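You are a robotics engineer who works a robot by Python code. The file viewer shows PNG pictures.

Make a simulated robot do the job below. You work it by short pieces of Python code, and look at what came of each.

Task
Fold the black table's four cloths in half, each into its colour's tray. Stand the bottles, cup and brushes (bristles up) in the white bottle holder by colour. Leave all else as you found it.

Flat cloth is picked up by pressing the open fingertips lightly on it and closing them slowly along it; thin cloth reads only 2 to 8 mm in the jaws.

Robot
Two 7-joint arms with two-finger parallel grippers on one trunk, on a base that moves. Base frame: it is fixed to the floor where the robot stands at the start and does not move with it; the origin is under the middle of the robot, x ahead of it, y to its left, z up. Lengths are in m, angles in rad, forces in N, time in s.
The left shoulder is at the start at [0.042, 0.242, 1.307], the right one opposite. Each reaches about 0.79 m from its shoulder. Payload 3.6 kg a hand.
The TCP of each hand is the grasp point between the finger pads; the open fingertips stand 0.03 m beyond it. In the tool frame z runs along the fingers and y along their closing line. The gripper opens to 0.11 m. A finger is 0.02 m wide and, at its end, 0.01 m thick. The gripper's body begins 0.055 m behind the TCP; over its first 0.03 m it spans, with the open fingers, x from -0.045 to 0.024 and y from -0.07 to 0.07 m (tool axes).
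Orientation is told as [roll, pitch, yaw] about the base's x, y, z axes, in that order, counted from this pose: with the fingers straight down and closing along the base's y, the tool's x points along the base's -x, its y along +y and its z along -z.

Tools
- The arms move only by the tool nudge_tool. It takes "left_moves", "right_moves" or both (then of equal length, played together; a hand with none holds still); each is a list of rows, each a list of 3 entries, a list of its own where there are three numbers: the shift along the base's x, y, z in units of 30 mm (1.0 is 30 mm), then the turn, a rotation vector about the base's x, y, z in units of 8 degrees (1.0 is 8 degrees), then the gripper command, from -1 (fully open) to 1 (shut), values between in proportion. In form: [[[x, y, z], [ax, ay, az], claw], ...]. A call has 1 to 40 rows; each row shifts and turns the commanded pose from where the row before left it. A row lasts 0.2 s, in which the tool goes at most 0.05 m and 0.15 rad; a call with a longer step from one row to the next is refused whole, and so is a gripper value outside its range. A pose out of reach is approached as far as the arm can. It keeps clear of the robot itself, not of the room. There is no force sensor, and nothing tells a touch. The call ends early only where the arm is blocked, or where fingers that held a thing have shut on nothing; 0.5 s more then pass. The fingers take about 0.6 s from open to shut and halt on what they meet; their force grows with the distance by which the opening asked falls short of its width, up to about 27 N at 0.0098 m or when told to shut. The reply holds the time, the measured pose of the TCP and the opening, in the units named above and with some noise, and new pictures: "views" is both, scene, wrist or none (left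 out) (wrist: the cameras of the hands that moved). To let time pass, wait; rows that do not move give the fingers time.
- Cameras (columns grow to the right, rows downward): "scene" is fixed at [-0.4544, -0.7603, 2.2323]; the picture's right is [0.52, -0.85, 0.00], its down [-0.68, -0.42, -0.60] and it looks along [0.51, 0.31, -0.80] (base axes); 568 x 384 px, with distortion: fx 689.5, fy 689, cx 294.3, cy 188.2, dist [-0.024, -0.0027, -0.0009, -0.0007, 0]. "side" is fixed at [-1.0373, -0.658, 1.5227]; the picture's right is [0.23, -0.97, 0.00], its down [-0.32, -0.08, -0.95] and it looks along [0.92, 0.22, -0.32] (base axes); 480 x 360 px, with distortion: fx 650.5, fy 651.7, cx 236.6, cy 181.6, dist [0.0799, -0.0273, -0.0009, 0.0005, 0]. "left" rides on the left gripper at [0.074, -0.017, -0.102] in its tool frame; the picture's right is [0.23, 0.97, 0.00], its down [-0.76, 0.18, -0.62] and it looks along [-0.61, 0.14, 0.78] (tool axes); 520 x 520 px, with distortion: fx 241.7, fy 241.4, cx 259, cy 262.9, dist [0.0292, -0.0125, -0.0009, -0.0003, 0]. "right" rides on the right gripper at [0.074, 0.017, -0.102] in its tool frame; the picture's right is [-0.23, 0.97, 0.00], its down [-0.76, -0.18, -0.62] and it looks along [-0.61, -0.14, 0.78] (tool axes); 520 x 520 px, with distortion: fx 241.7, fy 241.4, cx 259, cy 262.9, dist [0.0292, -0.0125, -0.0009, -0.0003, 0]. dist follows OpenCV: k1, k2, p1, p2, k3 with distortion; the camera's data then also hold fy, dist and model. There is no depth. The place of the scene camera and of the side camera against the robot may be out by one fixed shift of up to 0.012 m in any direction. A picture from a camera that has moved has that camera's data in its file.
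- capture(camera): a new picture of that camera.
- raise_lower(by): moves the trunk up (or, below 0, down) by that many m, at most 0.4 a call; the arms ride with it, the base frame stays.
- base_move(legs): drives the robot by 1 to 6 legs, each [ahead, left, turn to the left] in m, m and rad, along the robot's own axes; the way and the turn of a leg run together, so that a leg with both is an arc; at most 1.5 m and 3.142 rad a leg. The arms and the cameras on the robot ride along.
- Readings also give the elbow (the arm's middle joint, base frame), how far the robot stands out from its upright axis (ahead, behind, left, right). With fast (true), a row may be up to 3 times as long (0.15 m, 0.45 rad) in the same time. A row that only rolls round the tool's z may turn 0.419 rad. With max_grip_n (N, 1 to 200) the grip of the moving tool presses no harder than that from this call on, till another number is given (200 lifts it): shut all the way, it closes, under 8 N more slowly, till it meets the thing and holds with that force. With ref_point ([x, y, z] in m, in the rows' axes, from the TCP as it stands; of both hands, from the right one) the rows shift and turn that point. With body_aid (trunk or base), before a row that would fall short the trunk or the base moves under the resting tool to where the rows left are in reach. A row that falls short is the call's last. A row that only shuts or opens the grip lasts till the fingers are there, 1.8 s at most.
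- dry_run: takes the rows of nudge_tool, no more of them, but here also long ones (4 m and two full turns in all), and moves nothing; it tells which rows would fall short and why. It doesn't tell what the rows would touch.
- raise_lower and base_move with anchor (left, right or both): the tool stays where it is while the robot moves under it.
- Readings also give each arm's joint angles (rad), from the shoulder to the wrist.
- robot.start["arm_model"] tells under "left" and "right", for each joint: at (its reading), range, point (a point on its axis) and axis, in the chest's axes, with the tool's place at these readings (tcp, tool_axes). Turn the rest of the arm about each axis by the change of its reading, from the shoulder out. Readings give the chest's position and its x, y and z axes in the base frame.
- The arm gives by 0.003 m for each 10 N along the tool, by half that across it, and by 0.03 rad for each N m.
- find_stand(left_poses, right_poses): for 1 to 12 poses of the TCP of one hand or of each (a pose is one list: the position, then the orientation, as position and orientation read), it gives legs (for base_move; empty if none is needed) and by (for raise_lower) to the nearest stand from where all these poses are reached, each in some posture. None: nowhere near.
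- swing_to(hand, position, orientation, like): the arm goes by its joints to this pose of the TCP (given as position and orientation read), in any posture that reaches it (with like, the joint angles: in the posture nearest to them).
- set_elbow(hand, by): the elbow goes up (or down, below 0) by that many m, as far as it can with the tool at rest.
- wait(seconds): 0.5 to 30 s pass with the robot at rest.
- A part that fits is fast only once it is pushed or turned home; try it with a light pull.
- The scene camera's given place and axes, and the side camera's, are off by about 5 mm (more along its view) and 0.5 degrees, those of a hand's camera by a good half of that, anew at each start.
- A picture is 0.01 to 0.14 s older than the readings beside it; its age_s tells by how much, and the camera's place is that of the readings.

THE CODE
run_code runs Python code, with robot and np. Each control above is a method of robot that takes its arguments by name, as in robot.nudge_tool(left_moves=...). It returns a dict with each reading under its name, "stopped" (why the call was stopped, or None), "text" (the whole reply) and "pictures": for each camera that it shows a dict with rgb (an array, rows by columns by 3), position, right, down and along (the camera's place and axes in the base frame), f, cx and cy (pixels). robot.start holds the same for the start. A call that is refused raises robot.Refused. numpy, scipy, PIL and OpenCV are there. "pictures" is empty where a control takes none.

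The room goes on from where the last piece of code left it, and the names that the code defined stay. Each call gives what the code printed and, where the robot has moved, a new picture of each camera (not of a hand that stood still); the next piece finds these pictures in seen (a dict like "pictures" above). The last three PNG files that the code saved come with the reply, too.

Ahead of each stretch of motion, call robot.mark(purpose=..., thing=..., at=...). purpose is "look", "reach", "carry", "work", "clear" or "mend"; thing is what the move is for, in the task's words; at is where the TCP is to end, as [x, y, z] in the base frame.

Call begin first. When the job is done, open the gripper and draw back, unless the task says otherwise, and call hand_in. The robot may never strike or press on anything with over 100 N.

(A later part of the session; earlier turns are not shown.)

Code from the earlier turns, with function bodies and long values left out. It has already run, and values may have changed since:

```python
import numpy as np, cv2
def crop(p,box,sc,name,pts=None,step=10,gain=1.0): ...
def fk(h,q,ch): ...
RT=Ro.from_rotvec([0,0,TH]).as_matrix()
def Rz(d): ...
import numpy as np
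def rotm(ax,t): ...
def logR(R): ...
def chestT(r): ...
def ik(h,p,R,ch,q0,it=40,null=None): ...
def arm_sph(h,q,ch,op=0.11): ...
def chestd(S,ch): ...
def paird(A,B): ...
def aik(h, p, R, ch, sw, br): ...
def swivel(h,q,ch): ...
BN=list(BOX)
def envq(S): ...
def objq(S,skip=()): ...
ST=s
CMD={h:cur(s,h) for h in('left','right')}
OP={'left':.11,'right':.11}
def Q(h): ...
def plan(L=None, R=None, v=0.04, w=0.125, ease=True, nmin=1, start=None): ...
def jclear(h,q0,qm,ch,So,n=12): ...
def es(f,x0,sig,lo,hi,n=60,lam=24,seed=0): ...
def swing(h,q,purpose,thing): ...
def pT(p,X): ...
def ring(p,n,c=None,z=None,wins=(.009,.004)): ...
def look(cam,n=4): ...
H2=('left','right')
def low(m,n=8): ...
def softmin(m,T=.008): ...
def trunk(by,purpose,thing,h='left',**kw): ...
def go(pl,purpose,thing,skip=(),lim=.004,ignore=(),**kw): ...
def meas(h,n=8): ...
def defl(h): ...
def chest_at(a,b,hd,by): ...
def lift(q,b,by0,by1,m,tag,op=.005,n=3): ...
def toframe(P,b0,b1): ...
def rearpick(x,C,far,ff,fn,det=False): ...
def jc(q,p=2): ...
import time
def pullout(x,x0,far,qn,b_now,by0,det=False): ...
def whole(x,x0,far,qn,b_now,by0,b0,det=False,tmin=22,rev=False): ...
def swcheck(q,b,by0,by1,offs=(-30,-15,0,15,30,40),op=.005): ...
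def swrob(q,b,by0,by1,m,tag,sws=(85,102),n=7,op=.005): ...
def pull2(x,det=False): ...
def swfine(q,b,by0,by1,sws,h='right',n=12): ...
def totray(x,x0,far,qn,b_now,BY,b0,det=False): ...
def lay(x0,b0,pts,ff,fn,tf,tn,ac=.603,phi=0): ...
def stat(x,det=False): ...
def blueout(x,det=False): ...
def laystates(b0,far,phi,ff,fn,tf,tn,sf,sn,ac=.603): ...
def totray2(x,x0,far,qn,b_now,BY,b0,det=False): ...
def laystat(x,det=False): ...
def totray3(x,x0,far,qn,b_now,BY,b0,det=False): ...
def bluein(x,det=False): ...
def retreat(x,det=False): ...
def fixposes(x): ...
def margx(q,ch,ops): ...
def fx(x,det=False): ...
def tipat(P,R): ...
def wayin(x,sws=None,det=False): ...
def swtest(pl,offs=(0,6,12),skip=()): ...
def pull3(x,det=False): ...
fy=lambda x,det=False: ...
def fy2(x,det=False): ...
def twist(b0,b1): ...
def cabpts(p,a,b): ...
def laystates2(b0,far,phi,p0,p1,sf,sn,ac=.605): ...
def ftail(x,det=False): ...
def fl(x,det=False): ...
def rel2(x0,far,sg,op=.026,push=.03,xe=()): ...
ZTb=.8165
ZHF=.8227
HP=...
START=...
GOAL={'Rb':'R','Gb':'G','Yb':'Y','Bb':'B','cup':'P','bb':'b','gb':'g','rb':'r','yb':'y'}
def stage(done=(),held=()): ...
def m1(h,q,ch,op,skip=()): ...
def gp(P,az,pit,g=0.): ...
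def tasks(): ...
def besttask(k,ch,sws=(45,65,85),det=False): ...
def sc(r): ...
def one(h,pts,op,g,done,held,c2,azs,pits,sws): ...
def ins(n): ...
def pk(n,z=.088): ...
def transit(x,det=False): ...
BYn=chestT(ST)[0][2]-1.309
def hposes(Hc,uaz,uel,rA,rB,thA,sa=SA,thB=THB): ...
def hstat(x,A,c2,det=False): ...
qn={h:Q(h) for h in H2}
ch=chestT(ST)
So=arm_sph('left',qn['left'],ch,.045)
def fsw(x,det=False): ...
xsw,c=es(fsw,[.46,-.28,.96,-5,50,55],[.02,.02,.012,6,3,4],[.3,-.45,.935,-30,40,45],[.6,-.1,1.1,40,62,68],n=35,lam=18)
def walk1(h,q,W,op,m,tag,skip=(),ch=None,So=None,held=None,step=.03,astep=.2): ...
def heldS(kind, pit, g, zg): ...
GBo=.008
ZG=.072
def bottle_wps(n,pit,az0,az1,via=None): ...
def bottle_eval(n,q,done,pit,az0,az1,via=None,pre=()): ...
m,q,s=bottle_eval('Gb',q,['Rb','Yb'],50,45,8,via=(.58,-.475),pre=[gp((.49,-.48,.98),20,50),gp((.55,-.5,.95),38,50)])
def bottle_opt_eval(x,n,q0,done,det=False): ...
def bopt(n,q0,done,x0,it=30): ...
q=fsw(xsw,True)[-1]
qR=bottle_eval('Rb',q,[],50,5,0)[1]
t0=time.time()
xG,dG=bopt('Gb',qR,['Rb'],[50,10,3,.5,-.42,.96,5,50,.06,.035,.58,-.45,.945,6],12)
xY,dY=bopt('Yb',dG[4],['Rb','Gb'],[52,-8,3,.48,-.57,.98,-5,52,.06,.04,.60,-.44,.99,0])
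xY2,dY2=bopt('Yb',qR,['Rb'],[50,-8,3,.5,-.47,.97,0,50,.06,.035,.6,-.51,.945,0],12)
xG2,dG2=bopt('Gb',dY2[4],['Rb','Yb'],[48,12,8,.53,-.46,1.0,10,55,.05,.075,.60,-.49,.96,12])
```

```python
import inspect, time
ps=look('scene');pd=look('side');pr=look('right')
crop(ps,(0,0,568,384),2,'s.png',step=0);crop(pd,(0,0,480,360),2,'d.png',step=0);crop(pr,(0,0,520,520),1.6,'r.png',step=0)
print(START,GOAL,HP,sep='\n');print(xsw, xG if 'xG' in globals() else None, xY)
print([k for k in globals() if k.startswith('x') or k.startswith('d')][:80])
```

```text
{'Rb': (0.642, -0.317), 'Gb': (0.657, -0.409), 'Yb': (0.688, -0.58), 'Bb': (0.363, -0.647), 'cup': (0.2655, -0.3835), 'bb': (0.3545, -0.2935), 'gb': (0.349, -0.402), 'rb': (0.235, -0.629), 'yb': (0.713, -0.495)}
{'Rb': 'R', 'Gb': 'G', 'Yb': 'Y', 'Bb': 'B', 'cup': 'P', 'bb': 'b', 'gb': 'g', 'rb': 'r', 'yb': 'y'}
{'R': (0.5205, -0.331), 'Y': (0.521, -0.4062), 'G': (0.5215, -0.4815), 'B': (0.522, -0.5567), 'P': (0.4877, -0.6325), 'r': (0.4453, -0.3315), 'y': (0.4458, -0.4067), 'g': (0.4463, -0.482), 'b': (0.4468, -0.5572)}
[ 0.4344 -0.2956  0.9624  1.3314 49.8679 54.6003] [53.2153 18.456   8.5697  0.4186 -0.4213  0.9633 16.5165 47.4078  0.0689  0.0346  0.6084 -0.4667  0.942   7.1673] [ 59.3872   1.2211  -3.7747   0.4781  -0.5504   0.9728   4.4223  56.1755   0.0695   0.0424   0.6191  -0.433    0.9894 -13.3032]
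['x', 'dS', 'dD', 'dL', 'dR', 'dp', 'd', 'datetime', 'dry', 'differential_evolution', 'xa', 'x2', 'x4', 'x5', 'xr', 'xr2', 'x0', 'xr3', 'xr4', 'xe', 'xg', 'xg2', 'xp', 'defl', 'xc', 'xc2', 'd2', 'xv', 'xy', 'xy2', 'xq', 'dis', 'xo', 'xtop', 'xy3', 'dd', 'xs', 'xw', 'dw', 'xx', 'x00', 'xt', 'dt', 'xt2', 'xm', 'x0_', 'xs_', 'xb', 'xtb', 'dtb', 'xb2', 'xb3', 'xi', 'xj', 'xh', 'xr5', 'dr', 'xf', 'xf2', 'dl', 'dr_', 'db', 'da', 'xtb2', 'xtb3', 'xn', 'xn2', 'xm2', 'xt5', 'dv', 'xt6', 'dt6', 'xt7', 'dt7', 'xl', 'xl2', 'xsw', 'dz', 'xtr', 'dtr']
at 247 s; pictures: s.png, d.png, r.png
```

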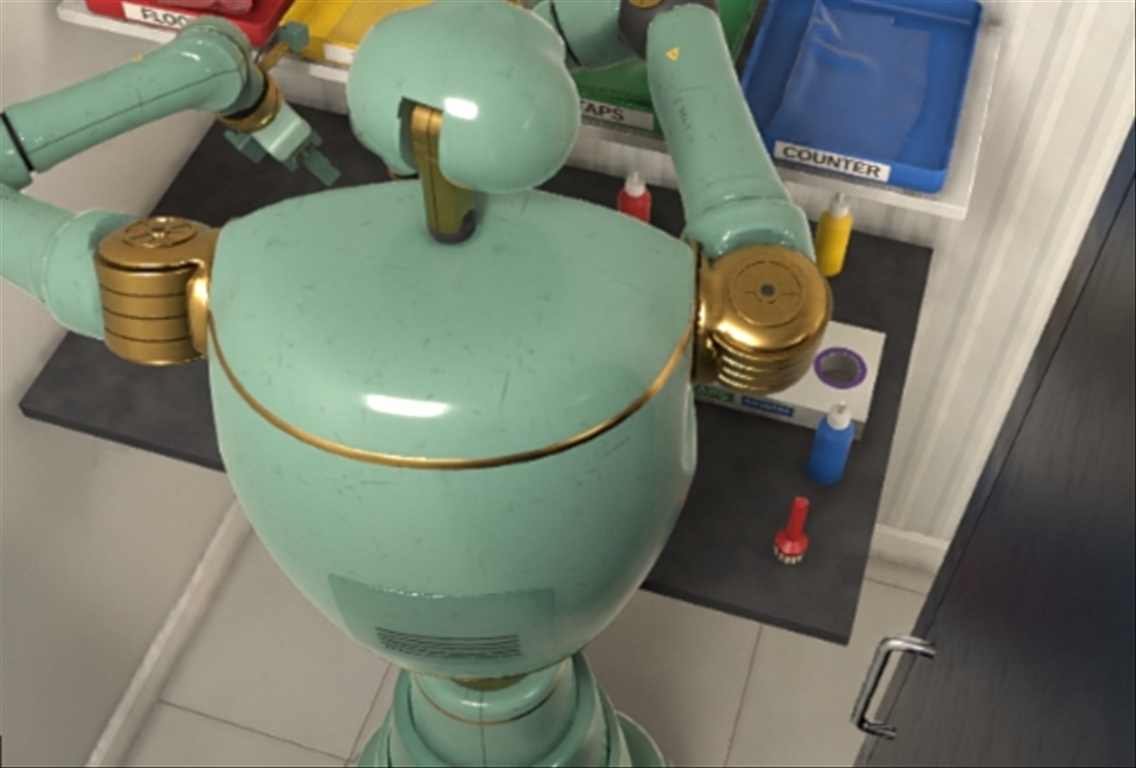

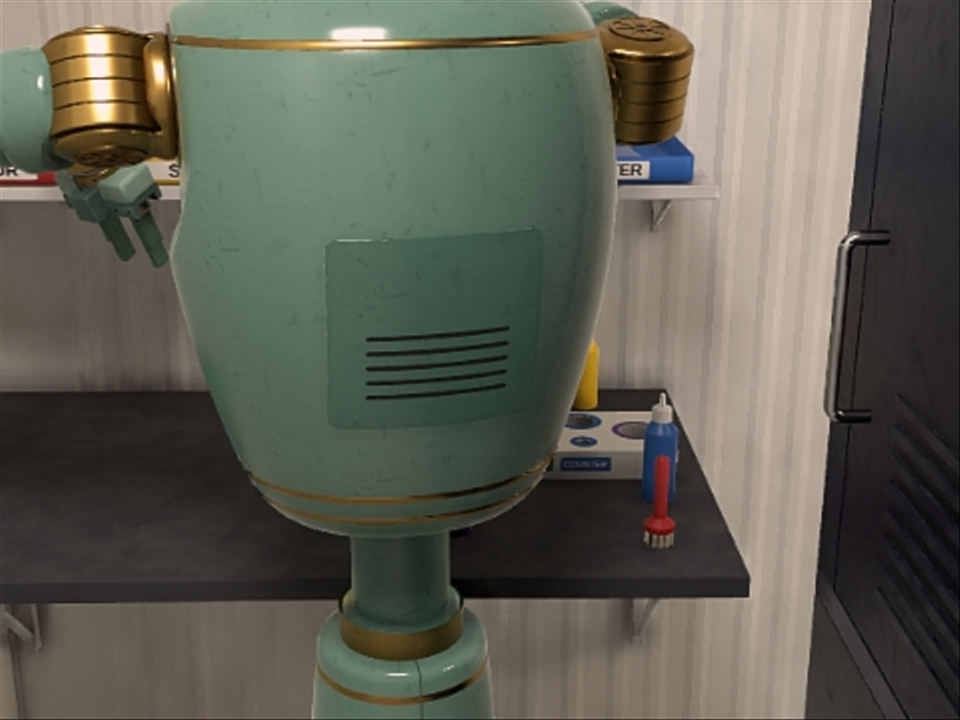

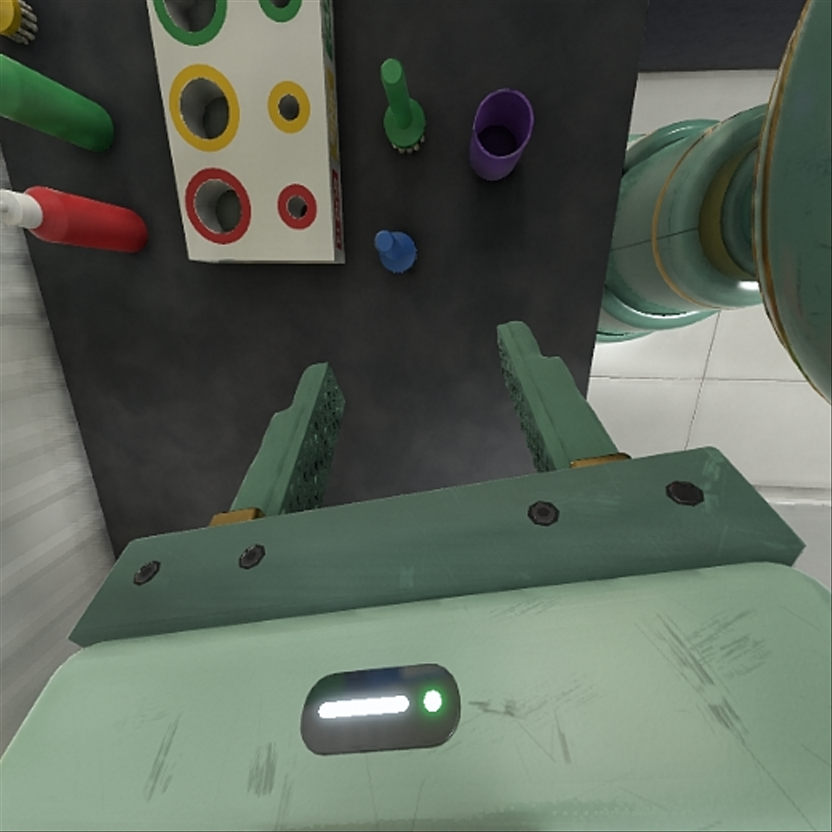

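```python
stage();ch=chestT(ST);qn={h:Q(h) for h in H2};So=arm_sph('left',qn['left'],ch,.045)
d_=fsw(xsw,True);print(d_)
qs=d_[-1]
for t in np.linspace(0,1,11):
    q=qn['right']+(qs-qn['right'])*t;p,R=fk('right',q,ch)[:2];S=arm_sph('right',q,ch,.064);D=envq(S)
    i,j=np.unravel_index(D.argmin(),D.shape)
    print(round(t,1),p.round(3),R[:,2].round(2),BN[j],i,D.min().round(3),objq(S).min().round(3),chestd(S[3:],ch).min().round(3),round(paird(S,So),3))
```

```text
(np.float64(-0.06770150803530435), np.float64(0.034982289130198005), np.float64(0.11808740979558843), np.float64(2.220446049250313e-16), np.float64(0.35739340630131444), {'obj': 0.056, 'hand': 0.071, 'ch': 0.076}, array([ 0.2756,  0.213 , -1.0293,  1.8007,  0.0401, -1.7803, -1.3183]))
(h, q0, qm, ch, So, n=12)
0.0 [ 0.315 -0.221  1.13 ] [ 0.08 -0.35 -0.93] shelf 38 0.08 0.187 0.105 0.073
0.1 [ 0.311 -0.197  1.107] [ 0.11 -0.21 -0.97] shelf 38 0.088 0.178 0.109 0.065
0.2 [ 0.309 -0.171  1.09 ] [ 0.13 -0.05 -0.99] tfgreen 4 0.081 0.168 0.11 0.054
0.3 [ 0.312 -0.149  1.077] [ 0.15  0.1  -0.98] tfgreen 4 0.048 0.164 0.105 0.05
0.4 [ 0.321 -0.133  1.067] [ 0.19  0.23 -0.95] tfblue 4 0.035 0.162 0.101 0.053
0.5 [ 0.337 -0.127  1.056] [ 0.26  0.32 -0.91] shelf 4 0.04 0.157 0.097 0.051
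0.6 [ 0.359 -0.133  1.044] [ 0.35  0.37 -0.86] shelf 55 0.042 0.145 0.099 0.058
0.7 [ 0.383 -0.153  1.028] [ 0.46  0.36 -0.81] shelf 55 0.037 0.124 0.097 0.078
0.8 [ 0.405 -0.188  1.008] [ 0.58  0.29 -0.76] shelf 55 0.04 0.094 0.089 0.114
0.9 [ 0.421 -0.236  0.987] [ 0.68  0.17 -0.71] shelf 55 0.051 0.065 0.082 0.157
1.0 [ 0.429 -0.295  0.968] [ 0.76  0.02 -0.64] shelf 55 0.068 0.048 0.076 0.209
at 247 s; pictures: none, as the robot has not moved
```

```python
r=swing('right',qs,'reach','red bottle');print(r['stopped'],Q('right').round(2),np.degrees(swivel('right',Q('right'),chestT(ST))))
pr=look('right');crop(pr,(0,0,520,400),2,'r.png',step=20)
```

```text
t 249.8 stopped None base [ 0.016 -0.335 14.747] chest z 1.369 pitch 2.0
  left [ 0.363  -0.0086  1.1522] dcmd [0. 0. 0.] 0.000 op 0.0445 q [ 1.16  1.13 -1.21  2.15  1.71 -1.4  -2.56] sw 81 tfyellow 55 0.064
  right [ 0.4287 -0.2957  0.9681] dcmd [0. 0. 0.] 0.000 op 0.064 q [ 0.26  0.21 -1.02  1.8   0.03 -1.78 -1.33] sw 54 shelf 55 0.068
None [ 0.26  0.21 -1.02  1.8   0.03 -1.78 -1.33] 53.80382275818779
at 250 s; pictures: scene, right, side, r.png
```

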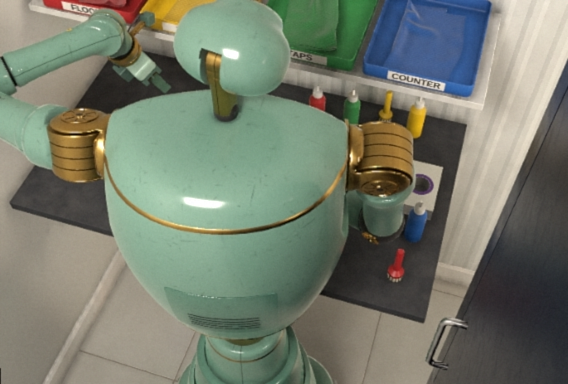

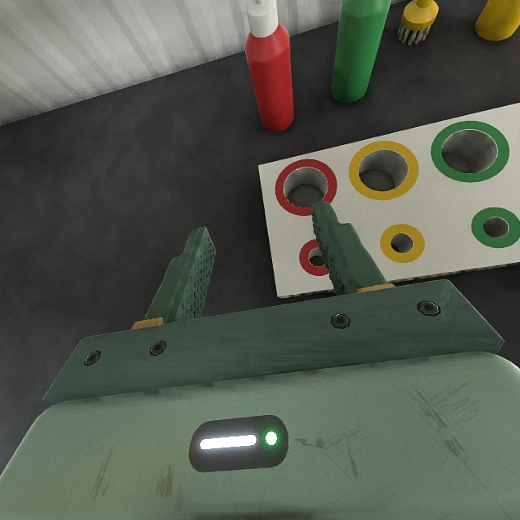

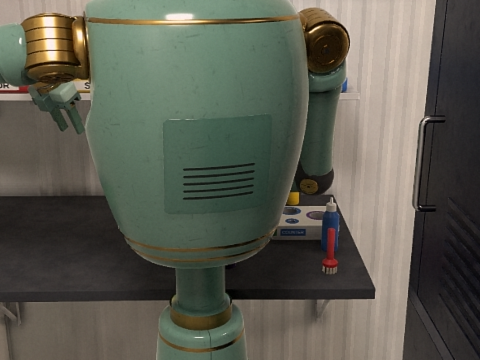

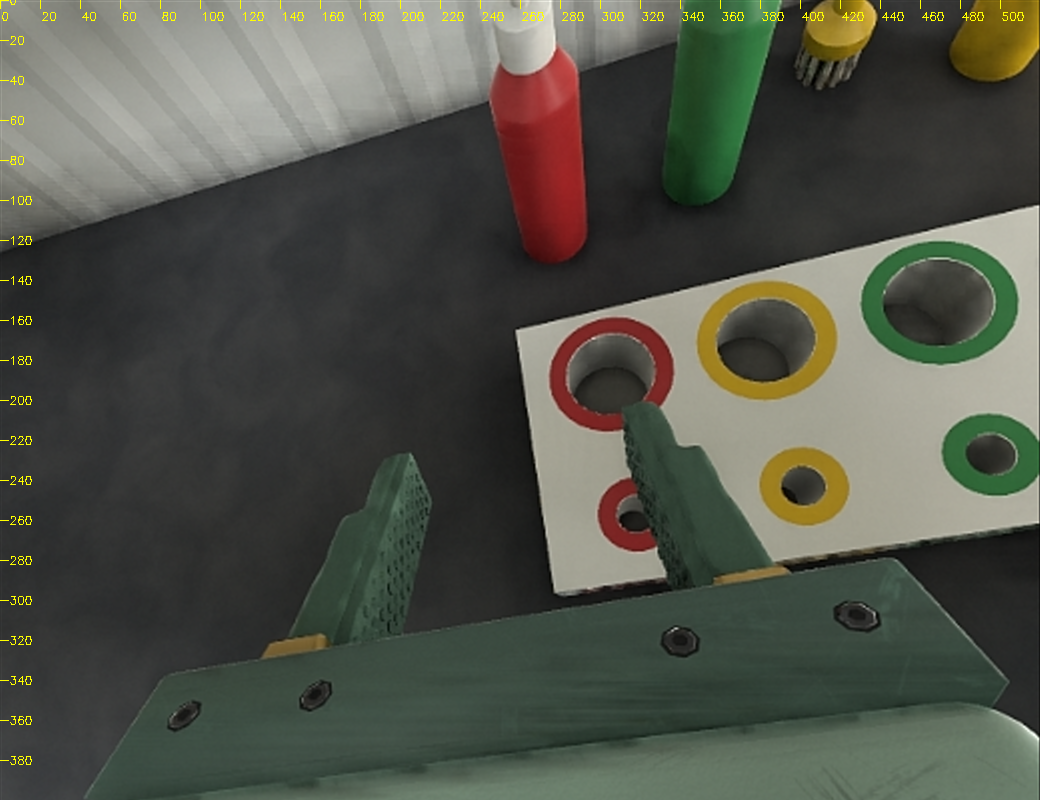

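```python
pr=look('right',8)
for n in 'RYGyg':
    try: print(n,HP[n],ring(pr,n))
    except Exception as e: print(n,e)
def chroma(rgb,col):
    f=rgb.astype(np.float32);R_,G_,B_=f[...,0],f[...,1],f[...,2]
    return {'R':R_-(G_+B_)/2,'G':G_-(R_+B_)/2,'Y':(R_+G_)/2-B_,'B':B_-(R_+G_)/2,'P':(R_+B_)/2-G_}[col]
def bil(im,uv):
    uv=np.asarray(uv,np.float32);return cv2.remap(im,uv[:,0].reshape(-1,1),uv[:,1].reshape(-1,1),cv2.INTER_LINEAR,borderMode=cv2.BORDER_REPLICATE)[:,0]
def camT(p): return RT.T@np.array(p['position'],float)
def sil(p,c,r,z0,zs,arc=True):
    # outline points (table frame) and outward 3D directions of an upright cylinder
    o=camT(p);d=o[:2]-c;D=np.linalg.norm(d);ph=np.arctan2(d[1],d[0]);al=np.arccos(r/D);P=[];N=[]
    for s in (-1,1):
        n=np.array([np.cos(ph+s*al),np.sin(ph+s*al),0])
        for z in zs:P.append(np.r_[c,z]+r*n);N.append(n)
    if arc:
        for t in np.linspace(-.75,.75,13)*al:
            n=np.array([np.cos(ph+t),np.sin(ph+t),0]);P.append(np.r_[c,z0]+r*n);N.append(n)
    return np.array(P),np.array(N)
def fitcyl(p,c,col,r=.02,z0=None,zr=(.01,.085),arc=True,win=6,freer=False,name=None):
    from scipy.optimize import least_squares
    z0=ZTb if z0 is None else z0;c=np.array(c,float);C=chroma(p['rgb'],col);zs=z0+np.linspace(*zr,14)
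    for w in (win*2,win,3):
        P,N=sil(p,c,r,z0,zs,arc);U=np.array([pT(p,x) for x in P]).reshape(-1,2);V=np.array([pT(p,x) for x in P+N*.001]).reshape(-1,2)-U
        # image normal of the outline
        T=np.array([pT(p,x) for x in P+np.array([np.cross([0,0,1],n) if i>=2*len(zs) else [0,0,1] for i,n in enumerate(N)])*.001]).reshape(-1,2)-U
        Nn=np.c_[-T[:,1],T[:,0]];Nn/=np.linalg.norm(Nn,axis=1)[:,None];Nn*=np.sign((Nn*V).sum(1))[:,None]
        E=[];ok=[]
        for u,n in zip(U,Nn):
            t=np.arange(-w,w+.01,.25);s=bil(C,u+t[:,None]*n);hi=np.max(s[:len(t)//2]);lo=np.min(s[len(t)//2:]);g=-np.gradient(s);k=np.argmax(g)
            good=hi-lo>12 and 2<u[0]<517 and 2<u[1]<517 and 0<k<len(t)-1
            a,b=max(0,k-6),min(len(t),k+7);gg=np.maximum(g[a:b],0);E.append(u+n*(gg@t[a:b]/(gg.sum()+1e-9)));ok.append(good)
        E=np.array(E);ok=np.array(ok)
        def res(x):
            P,_=sil(p,x[:2],x[2] if freer else r,z0,zs,arc);return ((np.array([pT(p,y) for y in P]).reshape(-1,2)-E)*Nn).sum(1)[ok]
        s=least_squares(res,np.r_[c,r],loss='soft_l1',f_scale=.5,x_scale=.001);c=s.x[:2]
        if freer:r=s.x[2]
    if name:
        x0,y0=E.min(0)-20;x1,y1=E.max(0)+20;crop(p,(int(x0),int(y0),int(x1),int(y1)),4,name,pts=E[ok])
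    return c.round(4),round(float(r),4),round(float(np.sqrt(np.mean(s.fun**2))),2),int(ok.sum())
for n,col in (('Rb','R'),('Gb','G')):
    print(n,START[n],fitcyl(pr,START[n],col,name=n+'.png'),fitcyl(pr,START[n],col,freer=True))
```

```text
R (0.5205, -0.331) (array([ 0.5199, -0.3354,  0.857 ]), np.float64(0.03092695229977626), 64)
Y (0.521, -0.4062) (array([ 0.5207, -0.4099,  0.857 ]), np.float64(0.031117633184749336), 72)
G (0.5215, -0.4815) (array([ 0.5214, -0.485 ,  0.857 ]), np.float64(0.03128033458786391), 72)
y (0.4458, -0.4067) (array([ 0.4463, -0.4104,  0.857 ]), np.float64(0.018297628984545622), 72)
g (0.4463, -0.482) (array([ 0.4467, -0.4856,  0.857 ]), np.float64(0.018370044486707086), 56)
Rb (0.642, -0.317) (array([ 0.6416, -0.3198]), 0.02, 0.62, 41) (array([ 0.6427, -0.3198]), 0.0207, 0.28, 41)
Gb (0.657, -0.409) (array([ 0.6568, -0.4111]), 0.02, 0.81, 41) (array([ 0.6582, -0.4115]), 0.021, 0.32, 41)
at 250 s; pictures: Rb.png, Gb.png
```

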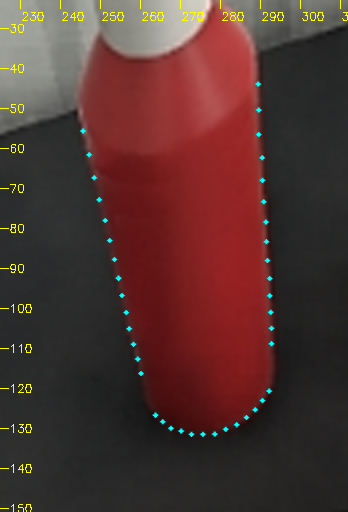

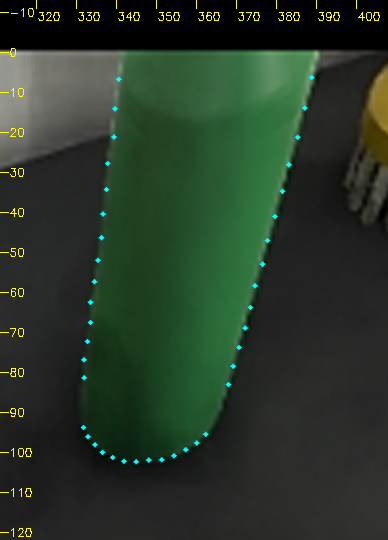

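```python
HP0=dict(HP);START0=dict(START)
HP.update({'R':(.5199,-.3354),'Y':(.5207,-.4099),'G':(.5214,-.485),'B':(.5219,-.5602),'P':(.4877,-.636),'r':(.4458,-.3355),'y':(.4463,-.4104),'g':(.4467,-.4856),'b':(.4472,-.5608)})
START.update({'Rb':(.6424,-.3198),'Gb':(.6578,-.4114)})
stage()
A,C,D=bottle_wps('Rb',50,3,0)
print(bottle_eval('Rb',Q('right'),[],50,3,0)[0].__len__(),low(bottle_eval('Rb',Q('right'),[],50,3,0)[0],6));stage()
pl=plan(R=[(*A[0],.064),(*A[1],.062,.6)])
print([np.round(x[0],3).tolist() for x in pl['right']])
r=go(pl,'reach','red bottle',skip=('Rb',))
pr=look('right',4);crop(pr,(60,0,460,360),2.4,'r.png',step=20);print(defl('right'))
```

```text
33 {'Bobj': 0.036, 'Dobj': 0.039, 'Chand': 0.04, 'Aobj': 0.041, 'Bhand': 0.045, 'Cobj': 0.047}
[[0.446, -0.3, 0.965], [0.479, -0.308, 0.957], [0.516, -0.316, 0.948], [0.548, -0.321, 0.938], [0.575, -0.323, 0.928], [0.598, -0.323, 0.918], [0.618, -0.323, 0.907], [0.631, -0.321, 0.898], [0.636, -0.32, 0.894]]
N 9 [('r:Gb', (0.0277, 7)), ('r:Gb#c', (0.0347, 7)), ('r:holder', (0.0418, 8)), ('r:Gb#t', (0.0427, 7)), ('r:bb#t', (0.0462, 0)), ('r:ik', (0.0487, 6))] {'right': [0.73, 0.15, -1.1, 0.86, 0.04, -0.95, -1.49]}
t 252.0 stopped None base [ 0.016 -0.335 14.747] chest z 1.369 pitch 2.0
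  left [ 0.3631 -0.0086  1.1523] dcmd [ 0.1 -0.   0.1] 0.000 op 0.0445 q [ 1.16  1.13 -1.21  2.15  1.71 -1.4  -2.56] sw 81 tfyellow 55 0.065
  right [ 0.6366 -0.3202  0.8937] dcmd [ 0.4 -0.   0.1] 0.007 op 0.0612 q [ 0.73  0.15 -1.1   0.87  0.03 -0.94 -1.49] sw 62 holder 41 0.042
(array([0.7021, 0.0774, 0.4524]), array([ 3.1579, -6.4355,  2.9793]))
at 252 s; pictures: scene, right, side, r.png
```

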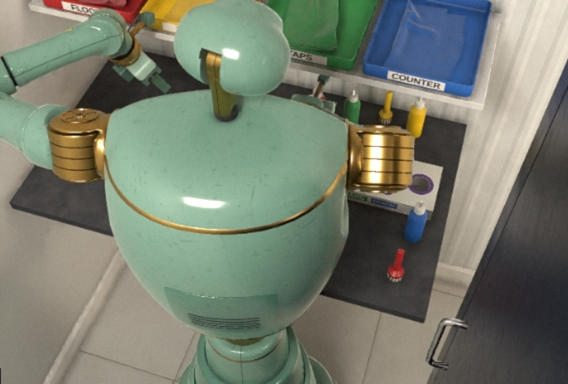

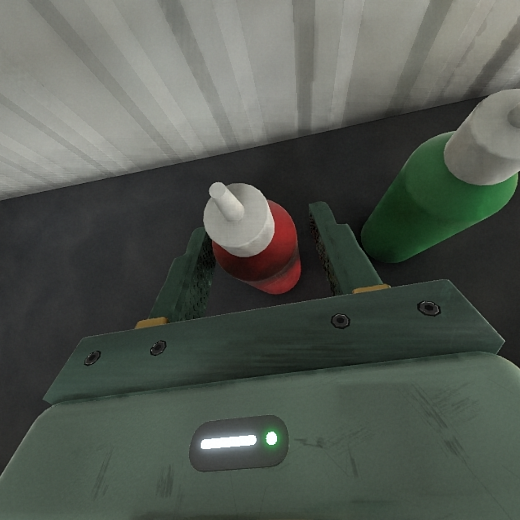

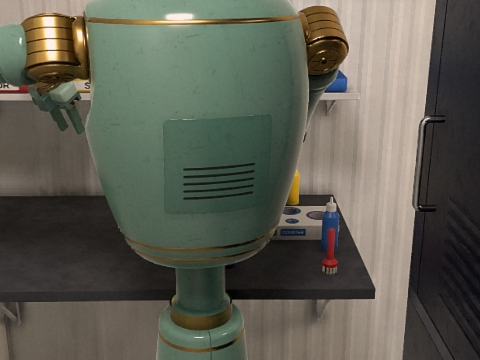

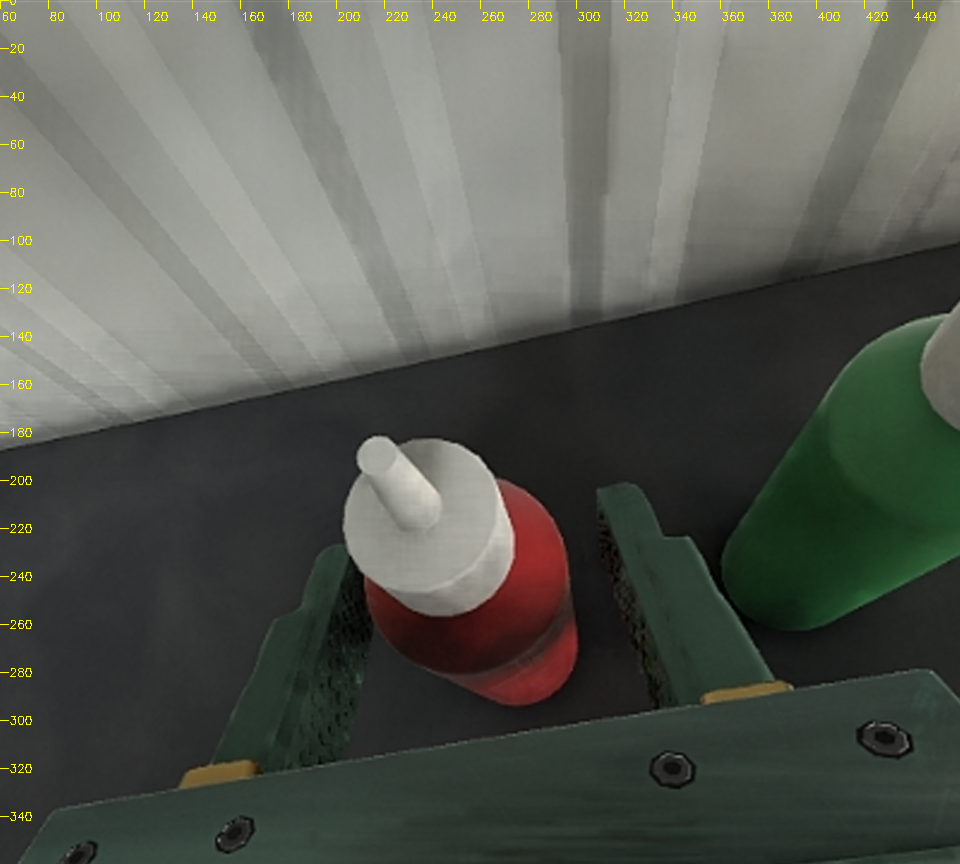

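```python
def circ3(c,r,ax=(0,0,1),n=24):
    ax=np.array(ax,float);e1=np.cross(ax,[0,1,0.]) if abs(ax[1])<.9 else np.cross(ax,[1.,0,0]);e1/=np.linalg.norm(e1);e2=np.cross(ax,e1)
    t=np.linspace(0,2*np.pi,n,endpoint=False);return np.array(c)+r*(np.cos(t)[:,None]*e1+np.sin(t)[:,None]*e2)
def prj(p,X): return np.array([pT(p,x) for x in np.atleast_2d(X)]).reshape(-1,2)
pr=look('right',8);c=START['Rb']
X=np.vstack([circ3([*c,ZTb+z],r) for z,r in ((0,.0205),(.09,.0205),(.122,.013),(.142,.003))])
crop(pr,(180,160,330,310),6,'r.png',pts=prj(pr,X))
print(fitcyl(pr,START['Gb'],'G',r=.0205),START['Gb'])
```

```text
(array([ 0.657 , -0.4099]), 0.0205, 0.62, 32) (0.6578, -0.4114)
at 252 s; pictures: r.png
```

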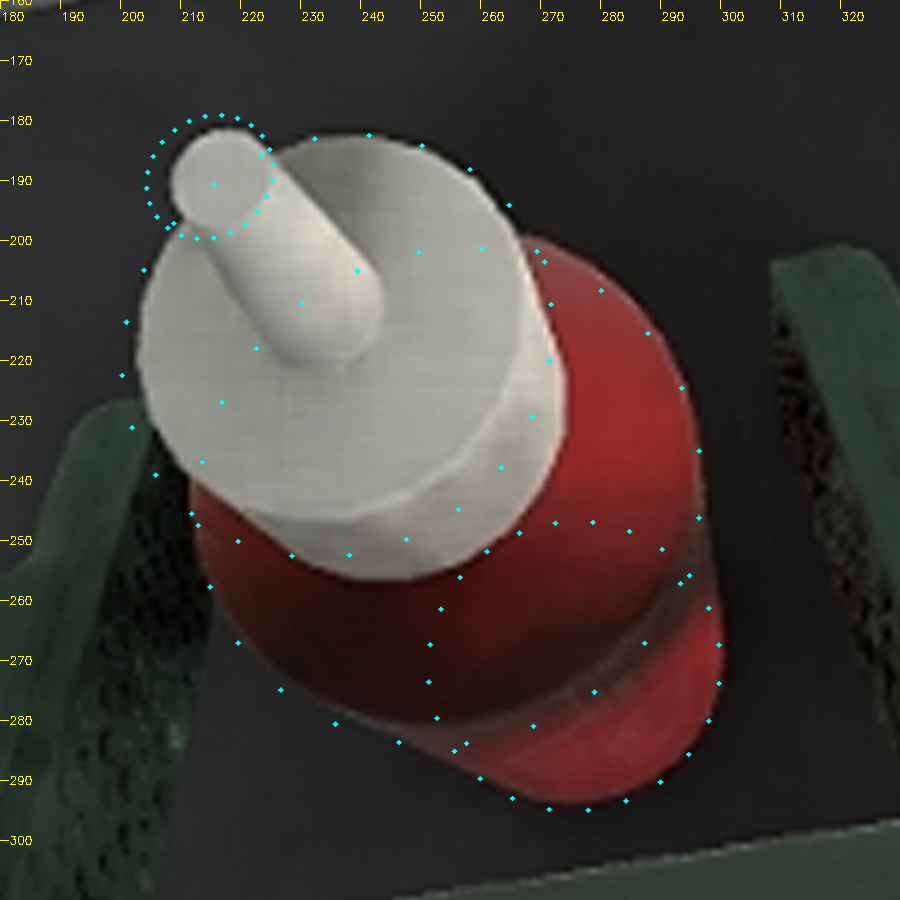

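```python
def grip(h,op,purpose,thing,skip,**kw):
    p,R=CMD[h][:2];return go({h:[(p,R,op)]},purpose,thing,skip=skip,**kw)
pr0=pr
r=grip('right',0,'reach','red bottle',('Rb',),max_grip_n=12)
pr=look('right',8);print(defl('right'),OP)
X=np.vstack([circ3([*START['Rb'],ZTb+z],r_) for z,r_ in ((0,.0205),(.09,.0205),(.122,.012),(.142,.003))])
crop(pr,(180,160,330,310),6,'r.png',pts=prj(pr,X))
```

```text
N 1 [('r:holder', (0.0418, 0)), ('r:Gb', (0.0488, 0)), ('r:ik', (0.0491, 0)), ('r:Gb#c', (0.0498, 0)), ('r:jm', (0.0546, 0)), ('r:Gb#t', (0.0575, 0))] {'right': [0.73, 0.14, -1.09, 0.86, 0.04, -0.94, -1.49]}
t 253.6 stopped None base [ 0.016 -0.335 14.747] chest z 1.369 pitch 2.0
  left [ 0.3632 -0.0086  1.1523] dcmd [ 0.2 -0.   0.1] 0.000 op 0.0445 q [ 1.16  1.13 -1.21  2.15  1.71 -1.4  -2.56] sw 81 tfyellow 55 0.064
  right [ 0.6356 -0.3199  0.8937] dcmd [-0.7  0.2  0.1] 0.005 op 0.0417 q [ 0.72  0.14 -1.09  0.87  0.03 -0.95 -1.48] sw 62 holder 41 0.042
(array([-0.5216,  0.2839,  0.2641]), array([ 0.788 , -5.0346, -3.3458])) {'left': np.float64(0.045), 'right': 0}
at 254 s; pictures: scene, right, side, r.png
```

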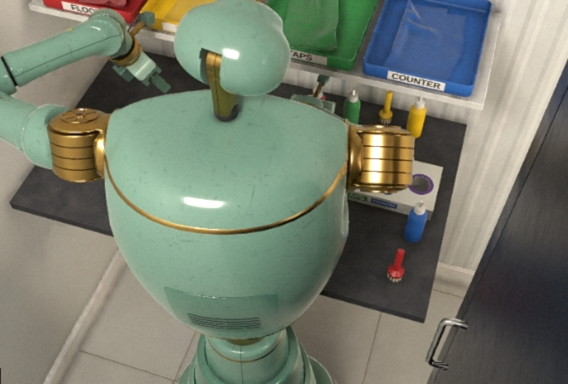

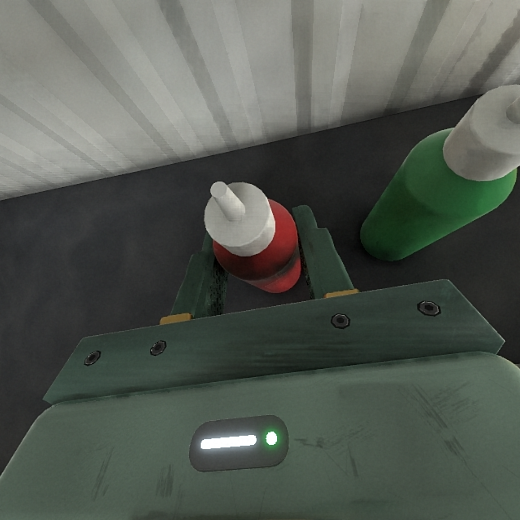

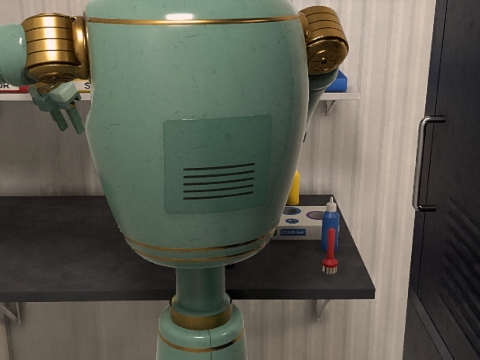

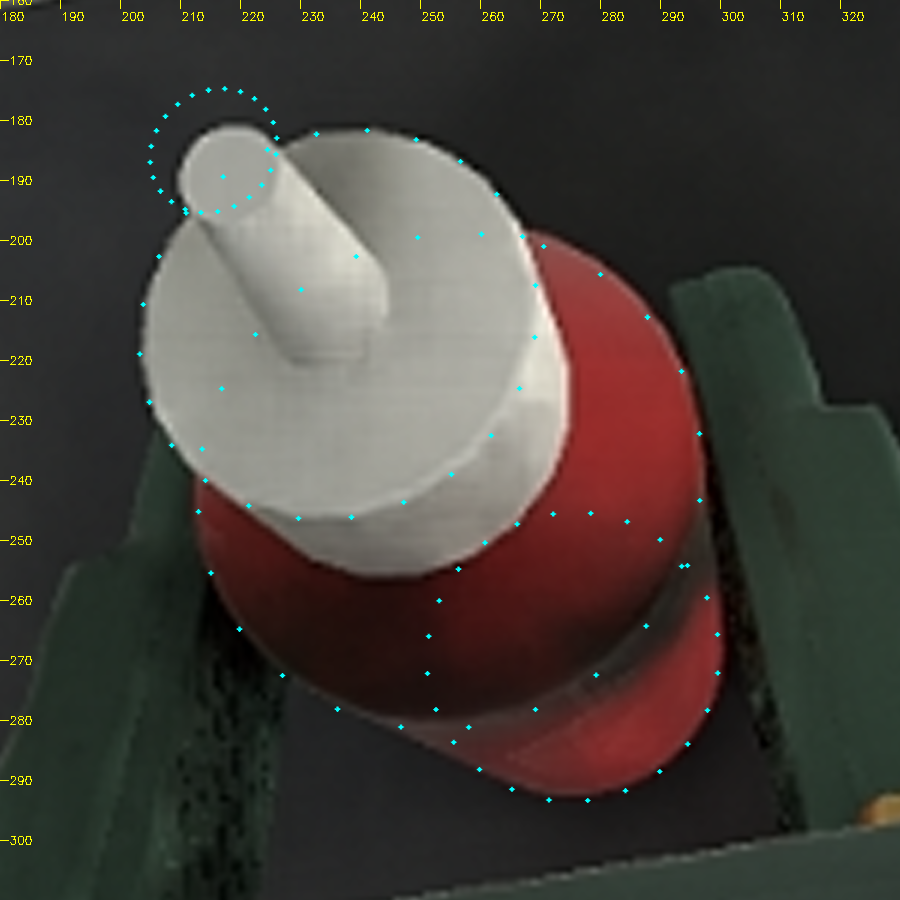

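```python
stage([],['Rb'])
e=np.r_[HP['R'],ZHF+ZG];s=np.r_[START['Rb'],ZTb+ZG]
pl=plan(R=[(*gp(s+[-.012,-.001,.045],3,50,GBo),0),(*gp([.575,-.329,e[2]+.056],1,50,GBo),0),(*gp(e+[0,0,.044],0,50,GBo),0)],v=.03)
print([np.round(x[0]+GBo*x[1][:,2]-[0,0,ZG],3).tolist() for x in pl['right']])
r=go(pl,'carry','red bottle')
pr=look('right',8);print(defl('right'))
p_,R_=meas('right');bc=p_+GBo*R_[:,2]
X=np.vstack([circ3([*bc[:2],bc[2]-ZG+z],r_) for z,r_ in ((0,.021),(.122,.012))]+[circ3([*HP['R'],.857],.031,n=36)])
crop(pr,(180,160,340,320),6,'r.png',pts=prj(pr,X));crop(pr,(180,160,340,320),6,'r2.png')
```

```text
[[0.641, -0.32, 0.831], [0.634, -0.32, 0.855], [0.617, -0.323, 0.87], [0.584, -0.328, 0.878], [0.555, -0.331, 0.877], [0.532, -0.334, 0.872], [0.52, -0.335, 0.867]]
N 7 [('r:shelf', (0.0474, 3)), ('r:ik', (0.0491, 2)), ('r:Gb#c', (0.0535, 0)), ('r:holder', (0.0563, 0)), ('r:Gb', (0.0569, 0)), ('r:jm', (0.0578, 0))] {'right': [0.41, 0.32, -0.99, 1.62, 0.1, -1.53, -1.37]}
t 255.3 stopped None base [ 0.016 -0.335 14.747] chest z 1.369 pitch 2.0
  left [ 0.3631 -0.0087  1.1524] dcmd [ 0.1 -0.1  0.2] 0.000 op 0.0445 q [ 1.16  1.13 -1.21  2.15  1.71 -1.4  -2.56] sw 81 tfyellow 55 0.065
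  right [ 0.5139 -0.3354  0.9441] dcmd [ 0.1 -0.   0.3] 0.006 op 0.0413 q [ 0.41  0.32 -0.98  1.62  0.09 -1.52 -1.37] sw 56 holder 24 0.062
(array([0.201 , 0.1286, 0.205 ]), array([ 4.4501, -4.2225,  0.7633]))
at 255 s; pictures: scene, right, side, r.png, r2.png
```

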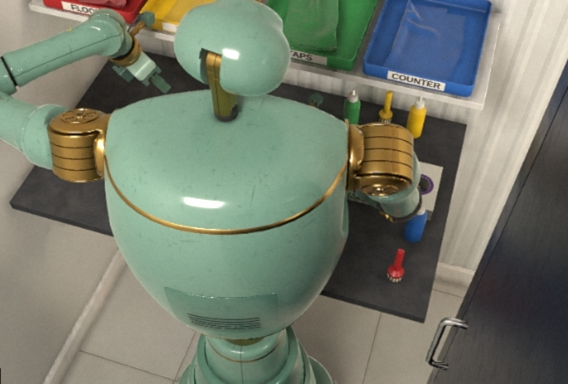

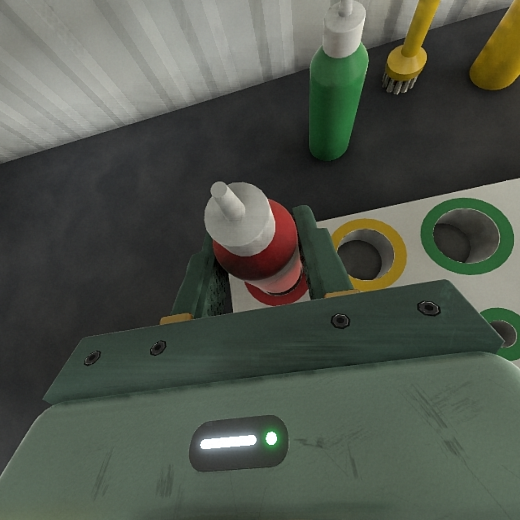

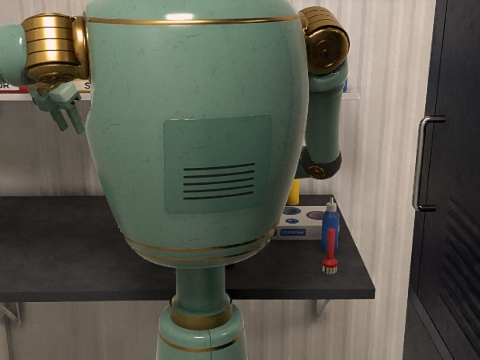

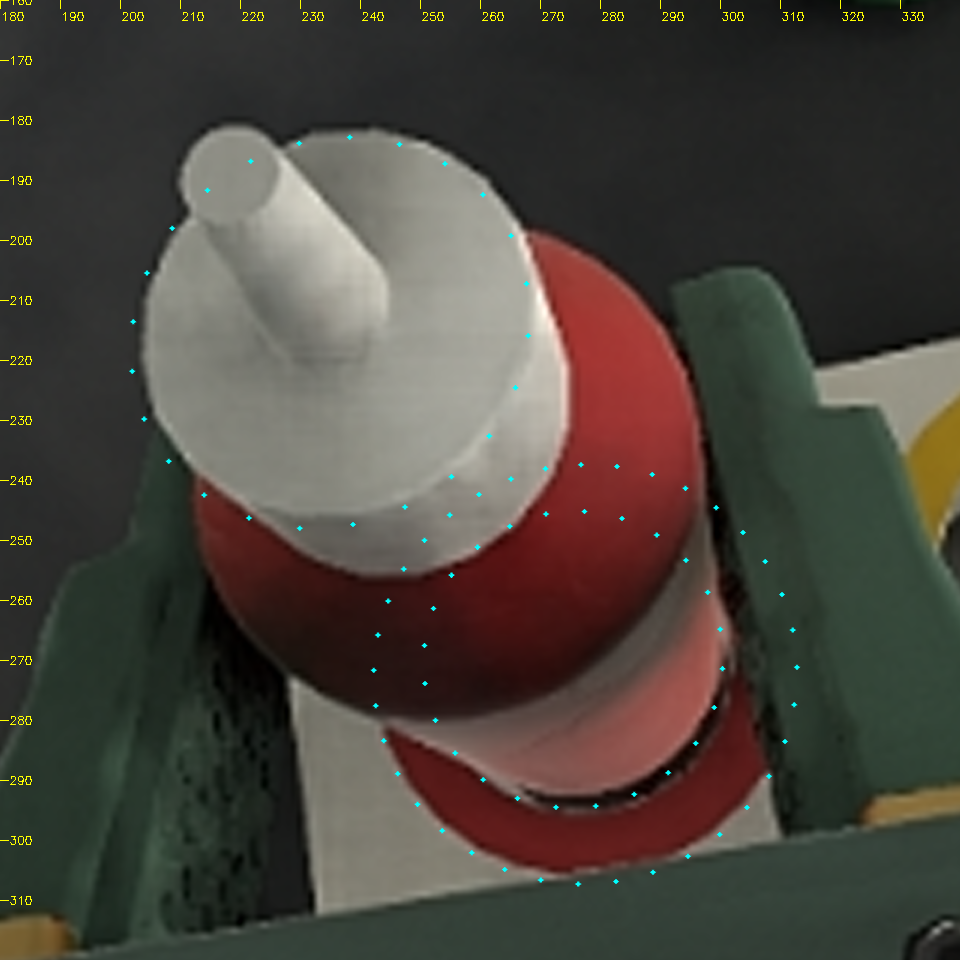

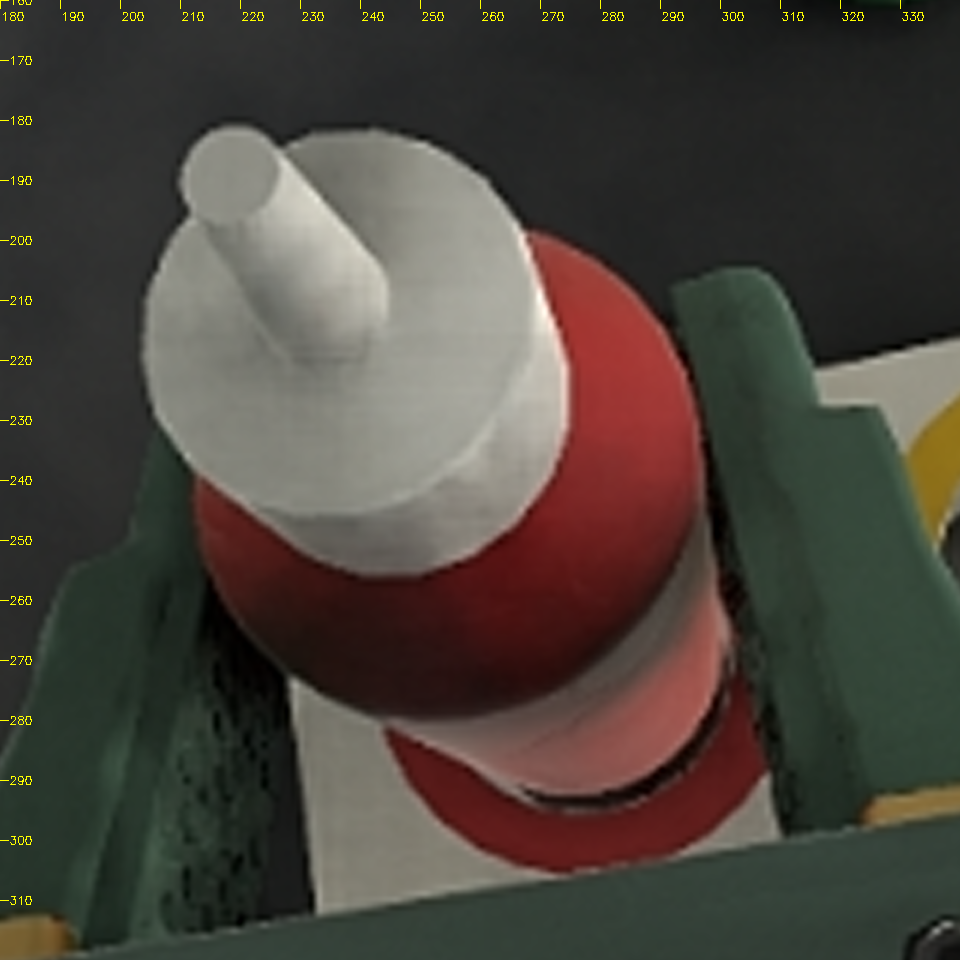

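```python
for n in 'YG':print(n,HP[n],ring(pr,n))
print(fitcyl(pr,START['Gb'],'G',r=.021),START['Gb'])
pl=plan(R=[(*gp(e+[0,0,.0005],0,50,GBo),0)],v=.012)
print([np.round(x[0]+GBo*x[1][:,2]-[0,0,ZG],3).tolist() for x in pl['right']])
r=go(pl,'carry','red bottle')
pr=look('right',8);print(defl('right'))
crop(pr,(180,160,340,320),6,'r2.png')
```

```text
Y (0.5207, -0.4099) (array([ 0.5215, -0.4102,  0.857 ]), np.float64(0.03085079227296238), 46)
G (0.5214, -0.485) (array([ 0.5216, -0.4849,  0.857 ]), np.float64(0.03124771040745535), 68)
code198:14: RuntimeWarning: invalid value encountered in arccos
  o=camT(p);d=o[:2]-c;D=np.linalg.norm(d);ph=np.arctan2(d[1],d[0]);al=np.arccos(r/D);P=[];N=[]
(array([ 0.6581, -0.4114]), 0.021, 0.34, 41) (0.6578, -0.4114)
[[0.52, -0.335, 0.863], [0.52, -0.335, 0.855], [0.52, -0.335, 0.845], [0.52, -0.335, 0.835], [0.52, -0.335, 0.827], [0.52, -0.335, 0.823]]
N 6 [('r:holder', (0.0179, 5)), ('r:bb#t', (0.0437, 5)), ('r:ik', (0.05, 5)), ('r:gb#t', (0.052, 5)), ('r:jm', (0.0694, 5)), ('r:shelf', (0.0769, 0))] {'right': [0.42, 0.29, -1.04, 1.45, 0.0, -1.39, -1.32]}
t 256.9 stopped None base [ 0.016 -0.335 14.747] chest z 1.369 pitch 2.0
  left [ 0.3631 -0.0087  1.1524] dcmd [ 0.1 -0.1  0.2] 0.000 op 0.0445 q [ 1.16  1.13 -1.21  2.15  1.71 -1.4  -2.56] sw 81 tfyellow 55 0.064
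  right [ 0.5135 -0.3354  0.9003] dcmd [-0.3 -0.  -0. ] 0.006 op 0.0413 q [ 0.41  0.29 -1.04  1.46 -0.   -1.39 -1.31] sw 59 holder 24 0.017
(array([-0.0425, -0.1297, -0.0914]), array([ 4.5744, -4.2669, -0.1387]))
at 257 s; pictures: scene, right, side, r2.png
```

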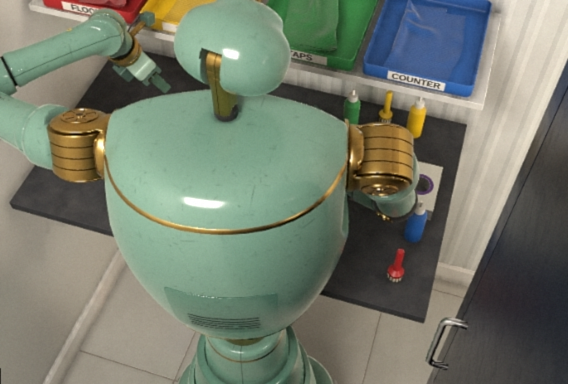

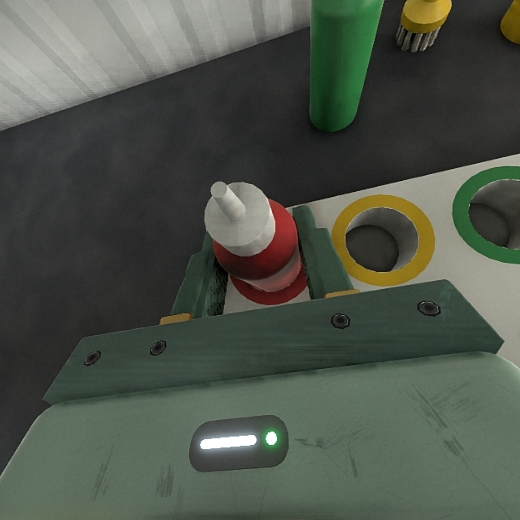

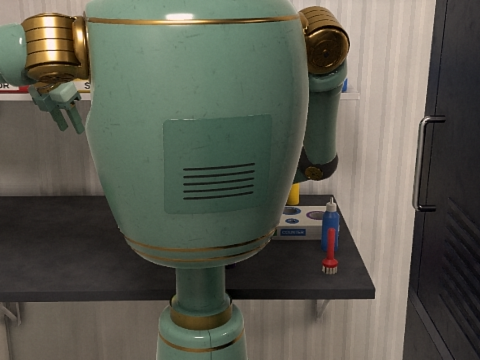

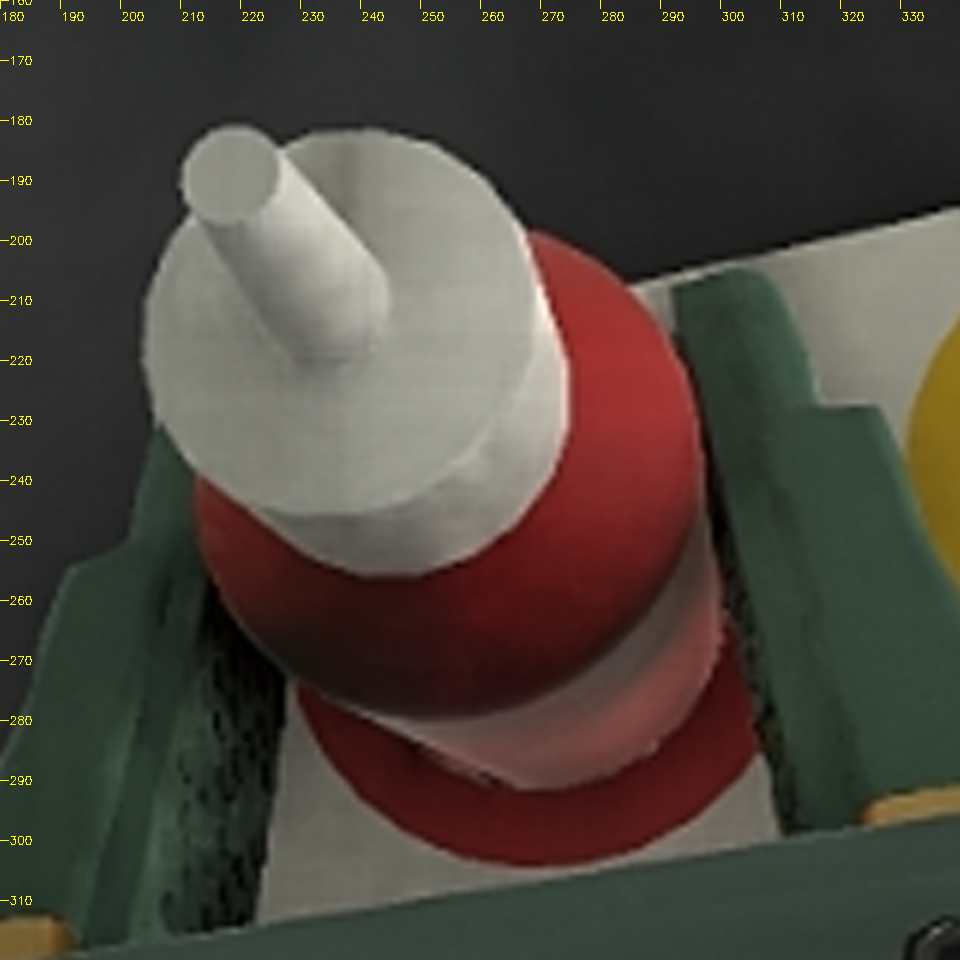

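```python
DONE=['Rb'];START['Gb']=(.658,-.4112)
stage(DONE);Dr=gp(e-.052*np.array([1,0,0])+[0,-.003,.045],0,50,GBo)
m={};qD=walk1('right',Q('right'),[Dr],.056,m,'D',skip=('Rb',));print(low(m,4))
t0=time.time()
xG2,dG2=bopt('Gb',qD,DONE,xG,it=25);print(time.time()-t0,np.round(xG2,3).tolist(),dG2[:4])
```

```text
{'Dobj': 0.041, 'Dhand': 0.055, 'De': 0.1, 'Dch': 0.1}
14.550361156463623 [49.42, 19.681, 12.469, 0.413, -0.413, 0.967, 18.157, 51.459, 0.08, 0.053, 0.59, -0.449, 0.94, 14.262] (np.float64(-0.021698223849007676), {'Chand': 0.04, 'Aobj': 0.041, 'Carm': 0.041, 'Bobj': 0.044, 'Bsing': 0.046, 'Bhand': 0.046, 'Cobj': 0.047, 'Aarm': 0.048}, np.float64(0.547), (71, 71))
at 257 s; pictures: none, as the robot has not moved
```

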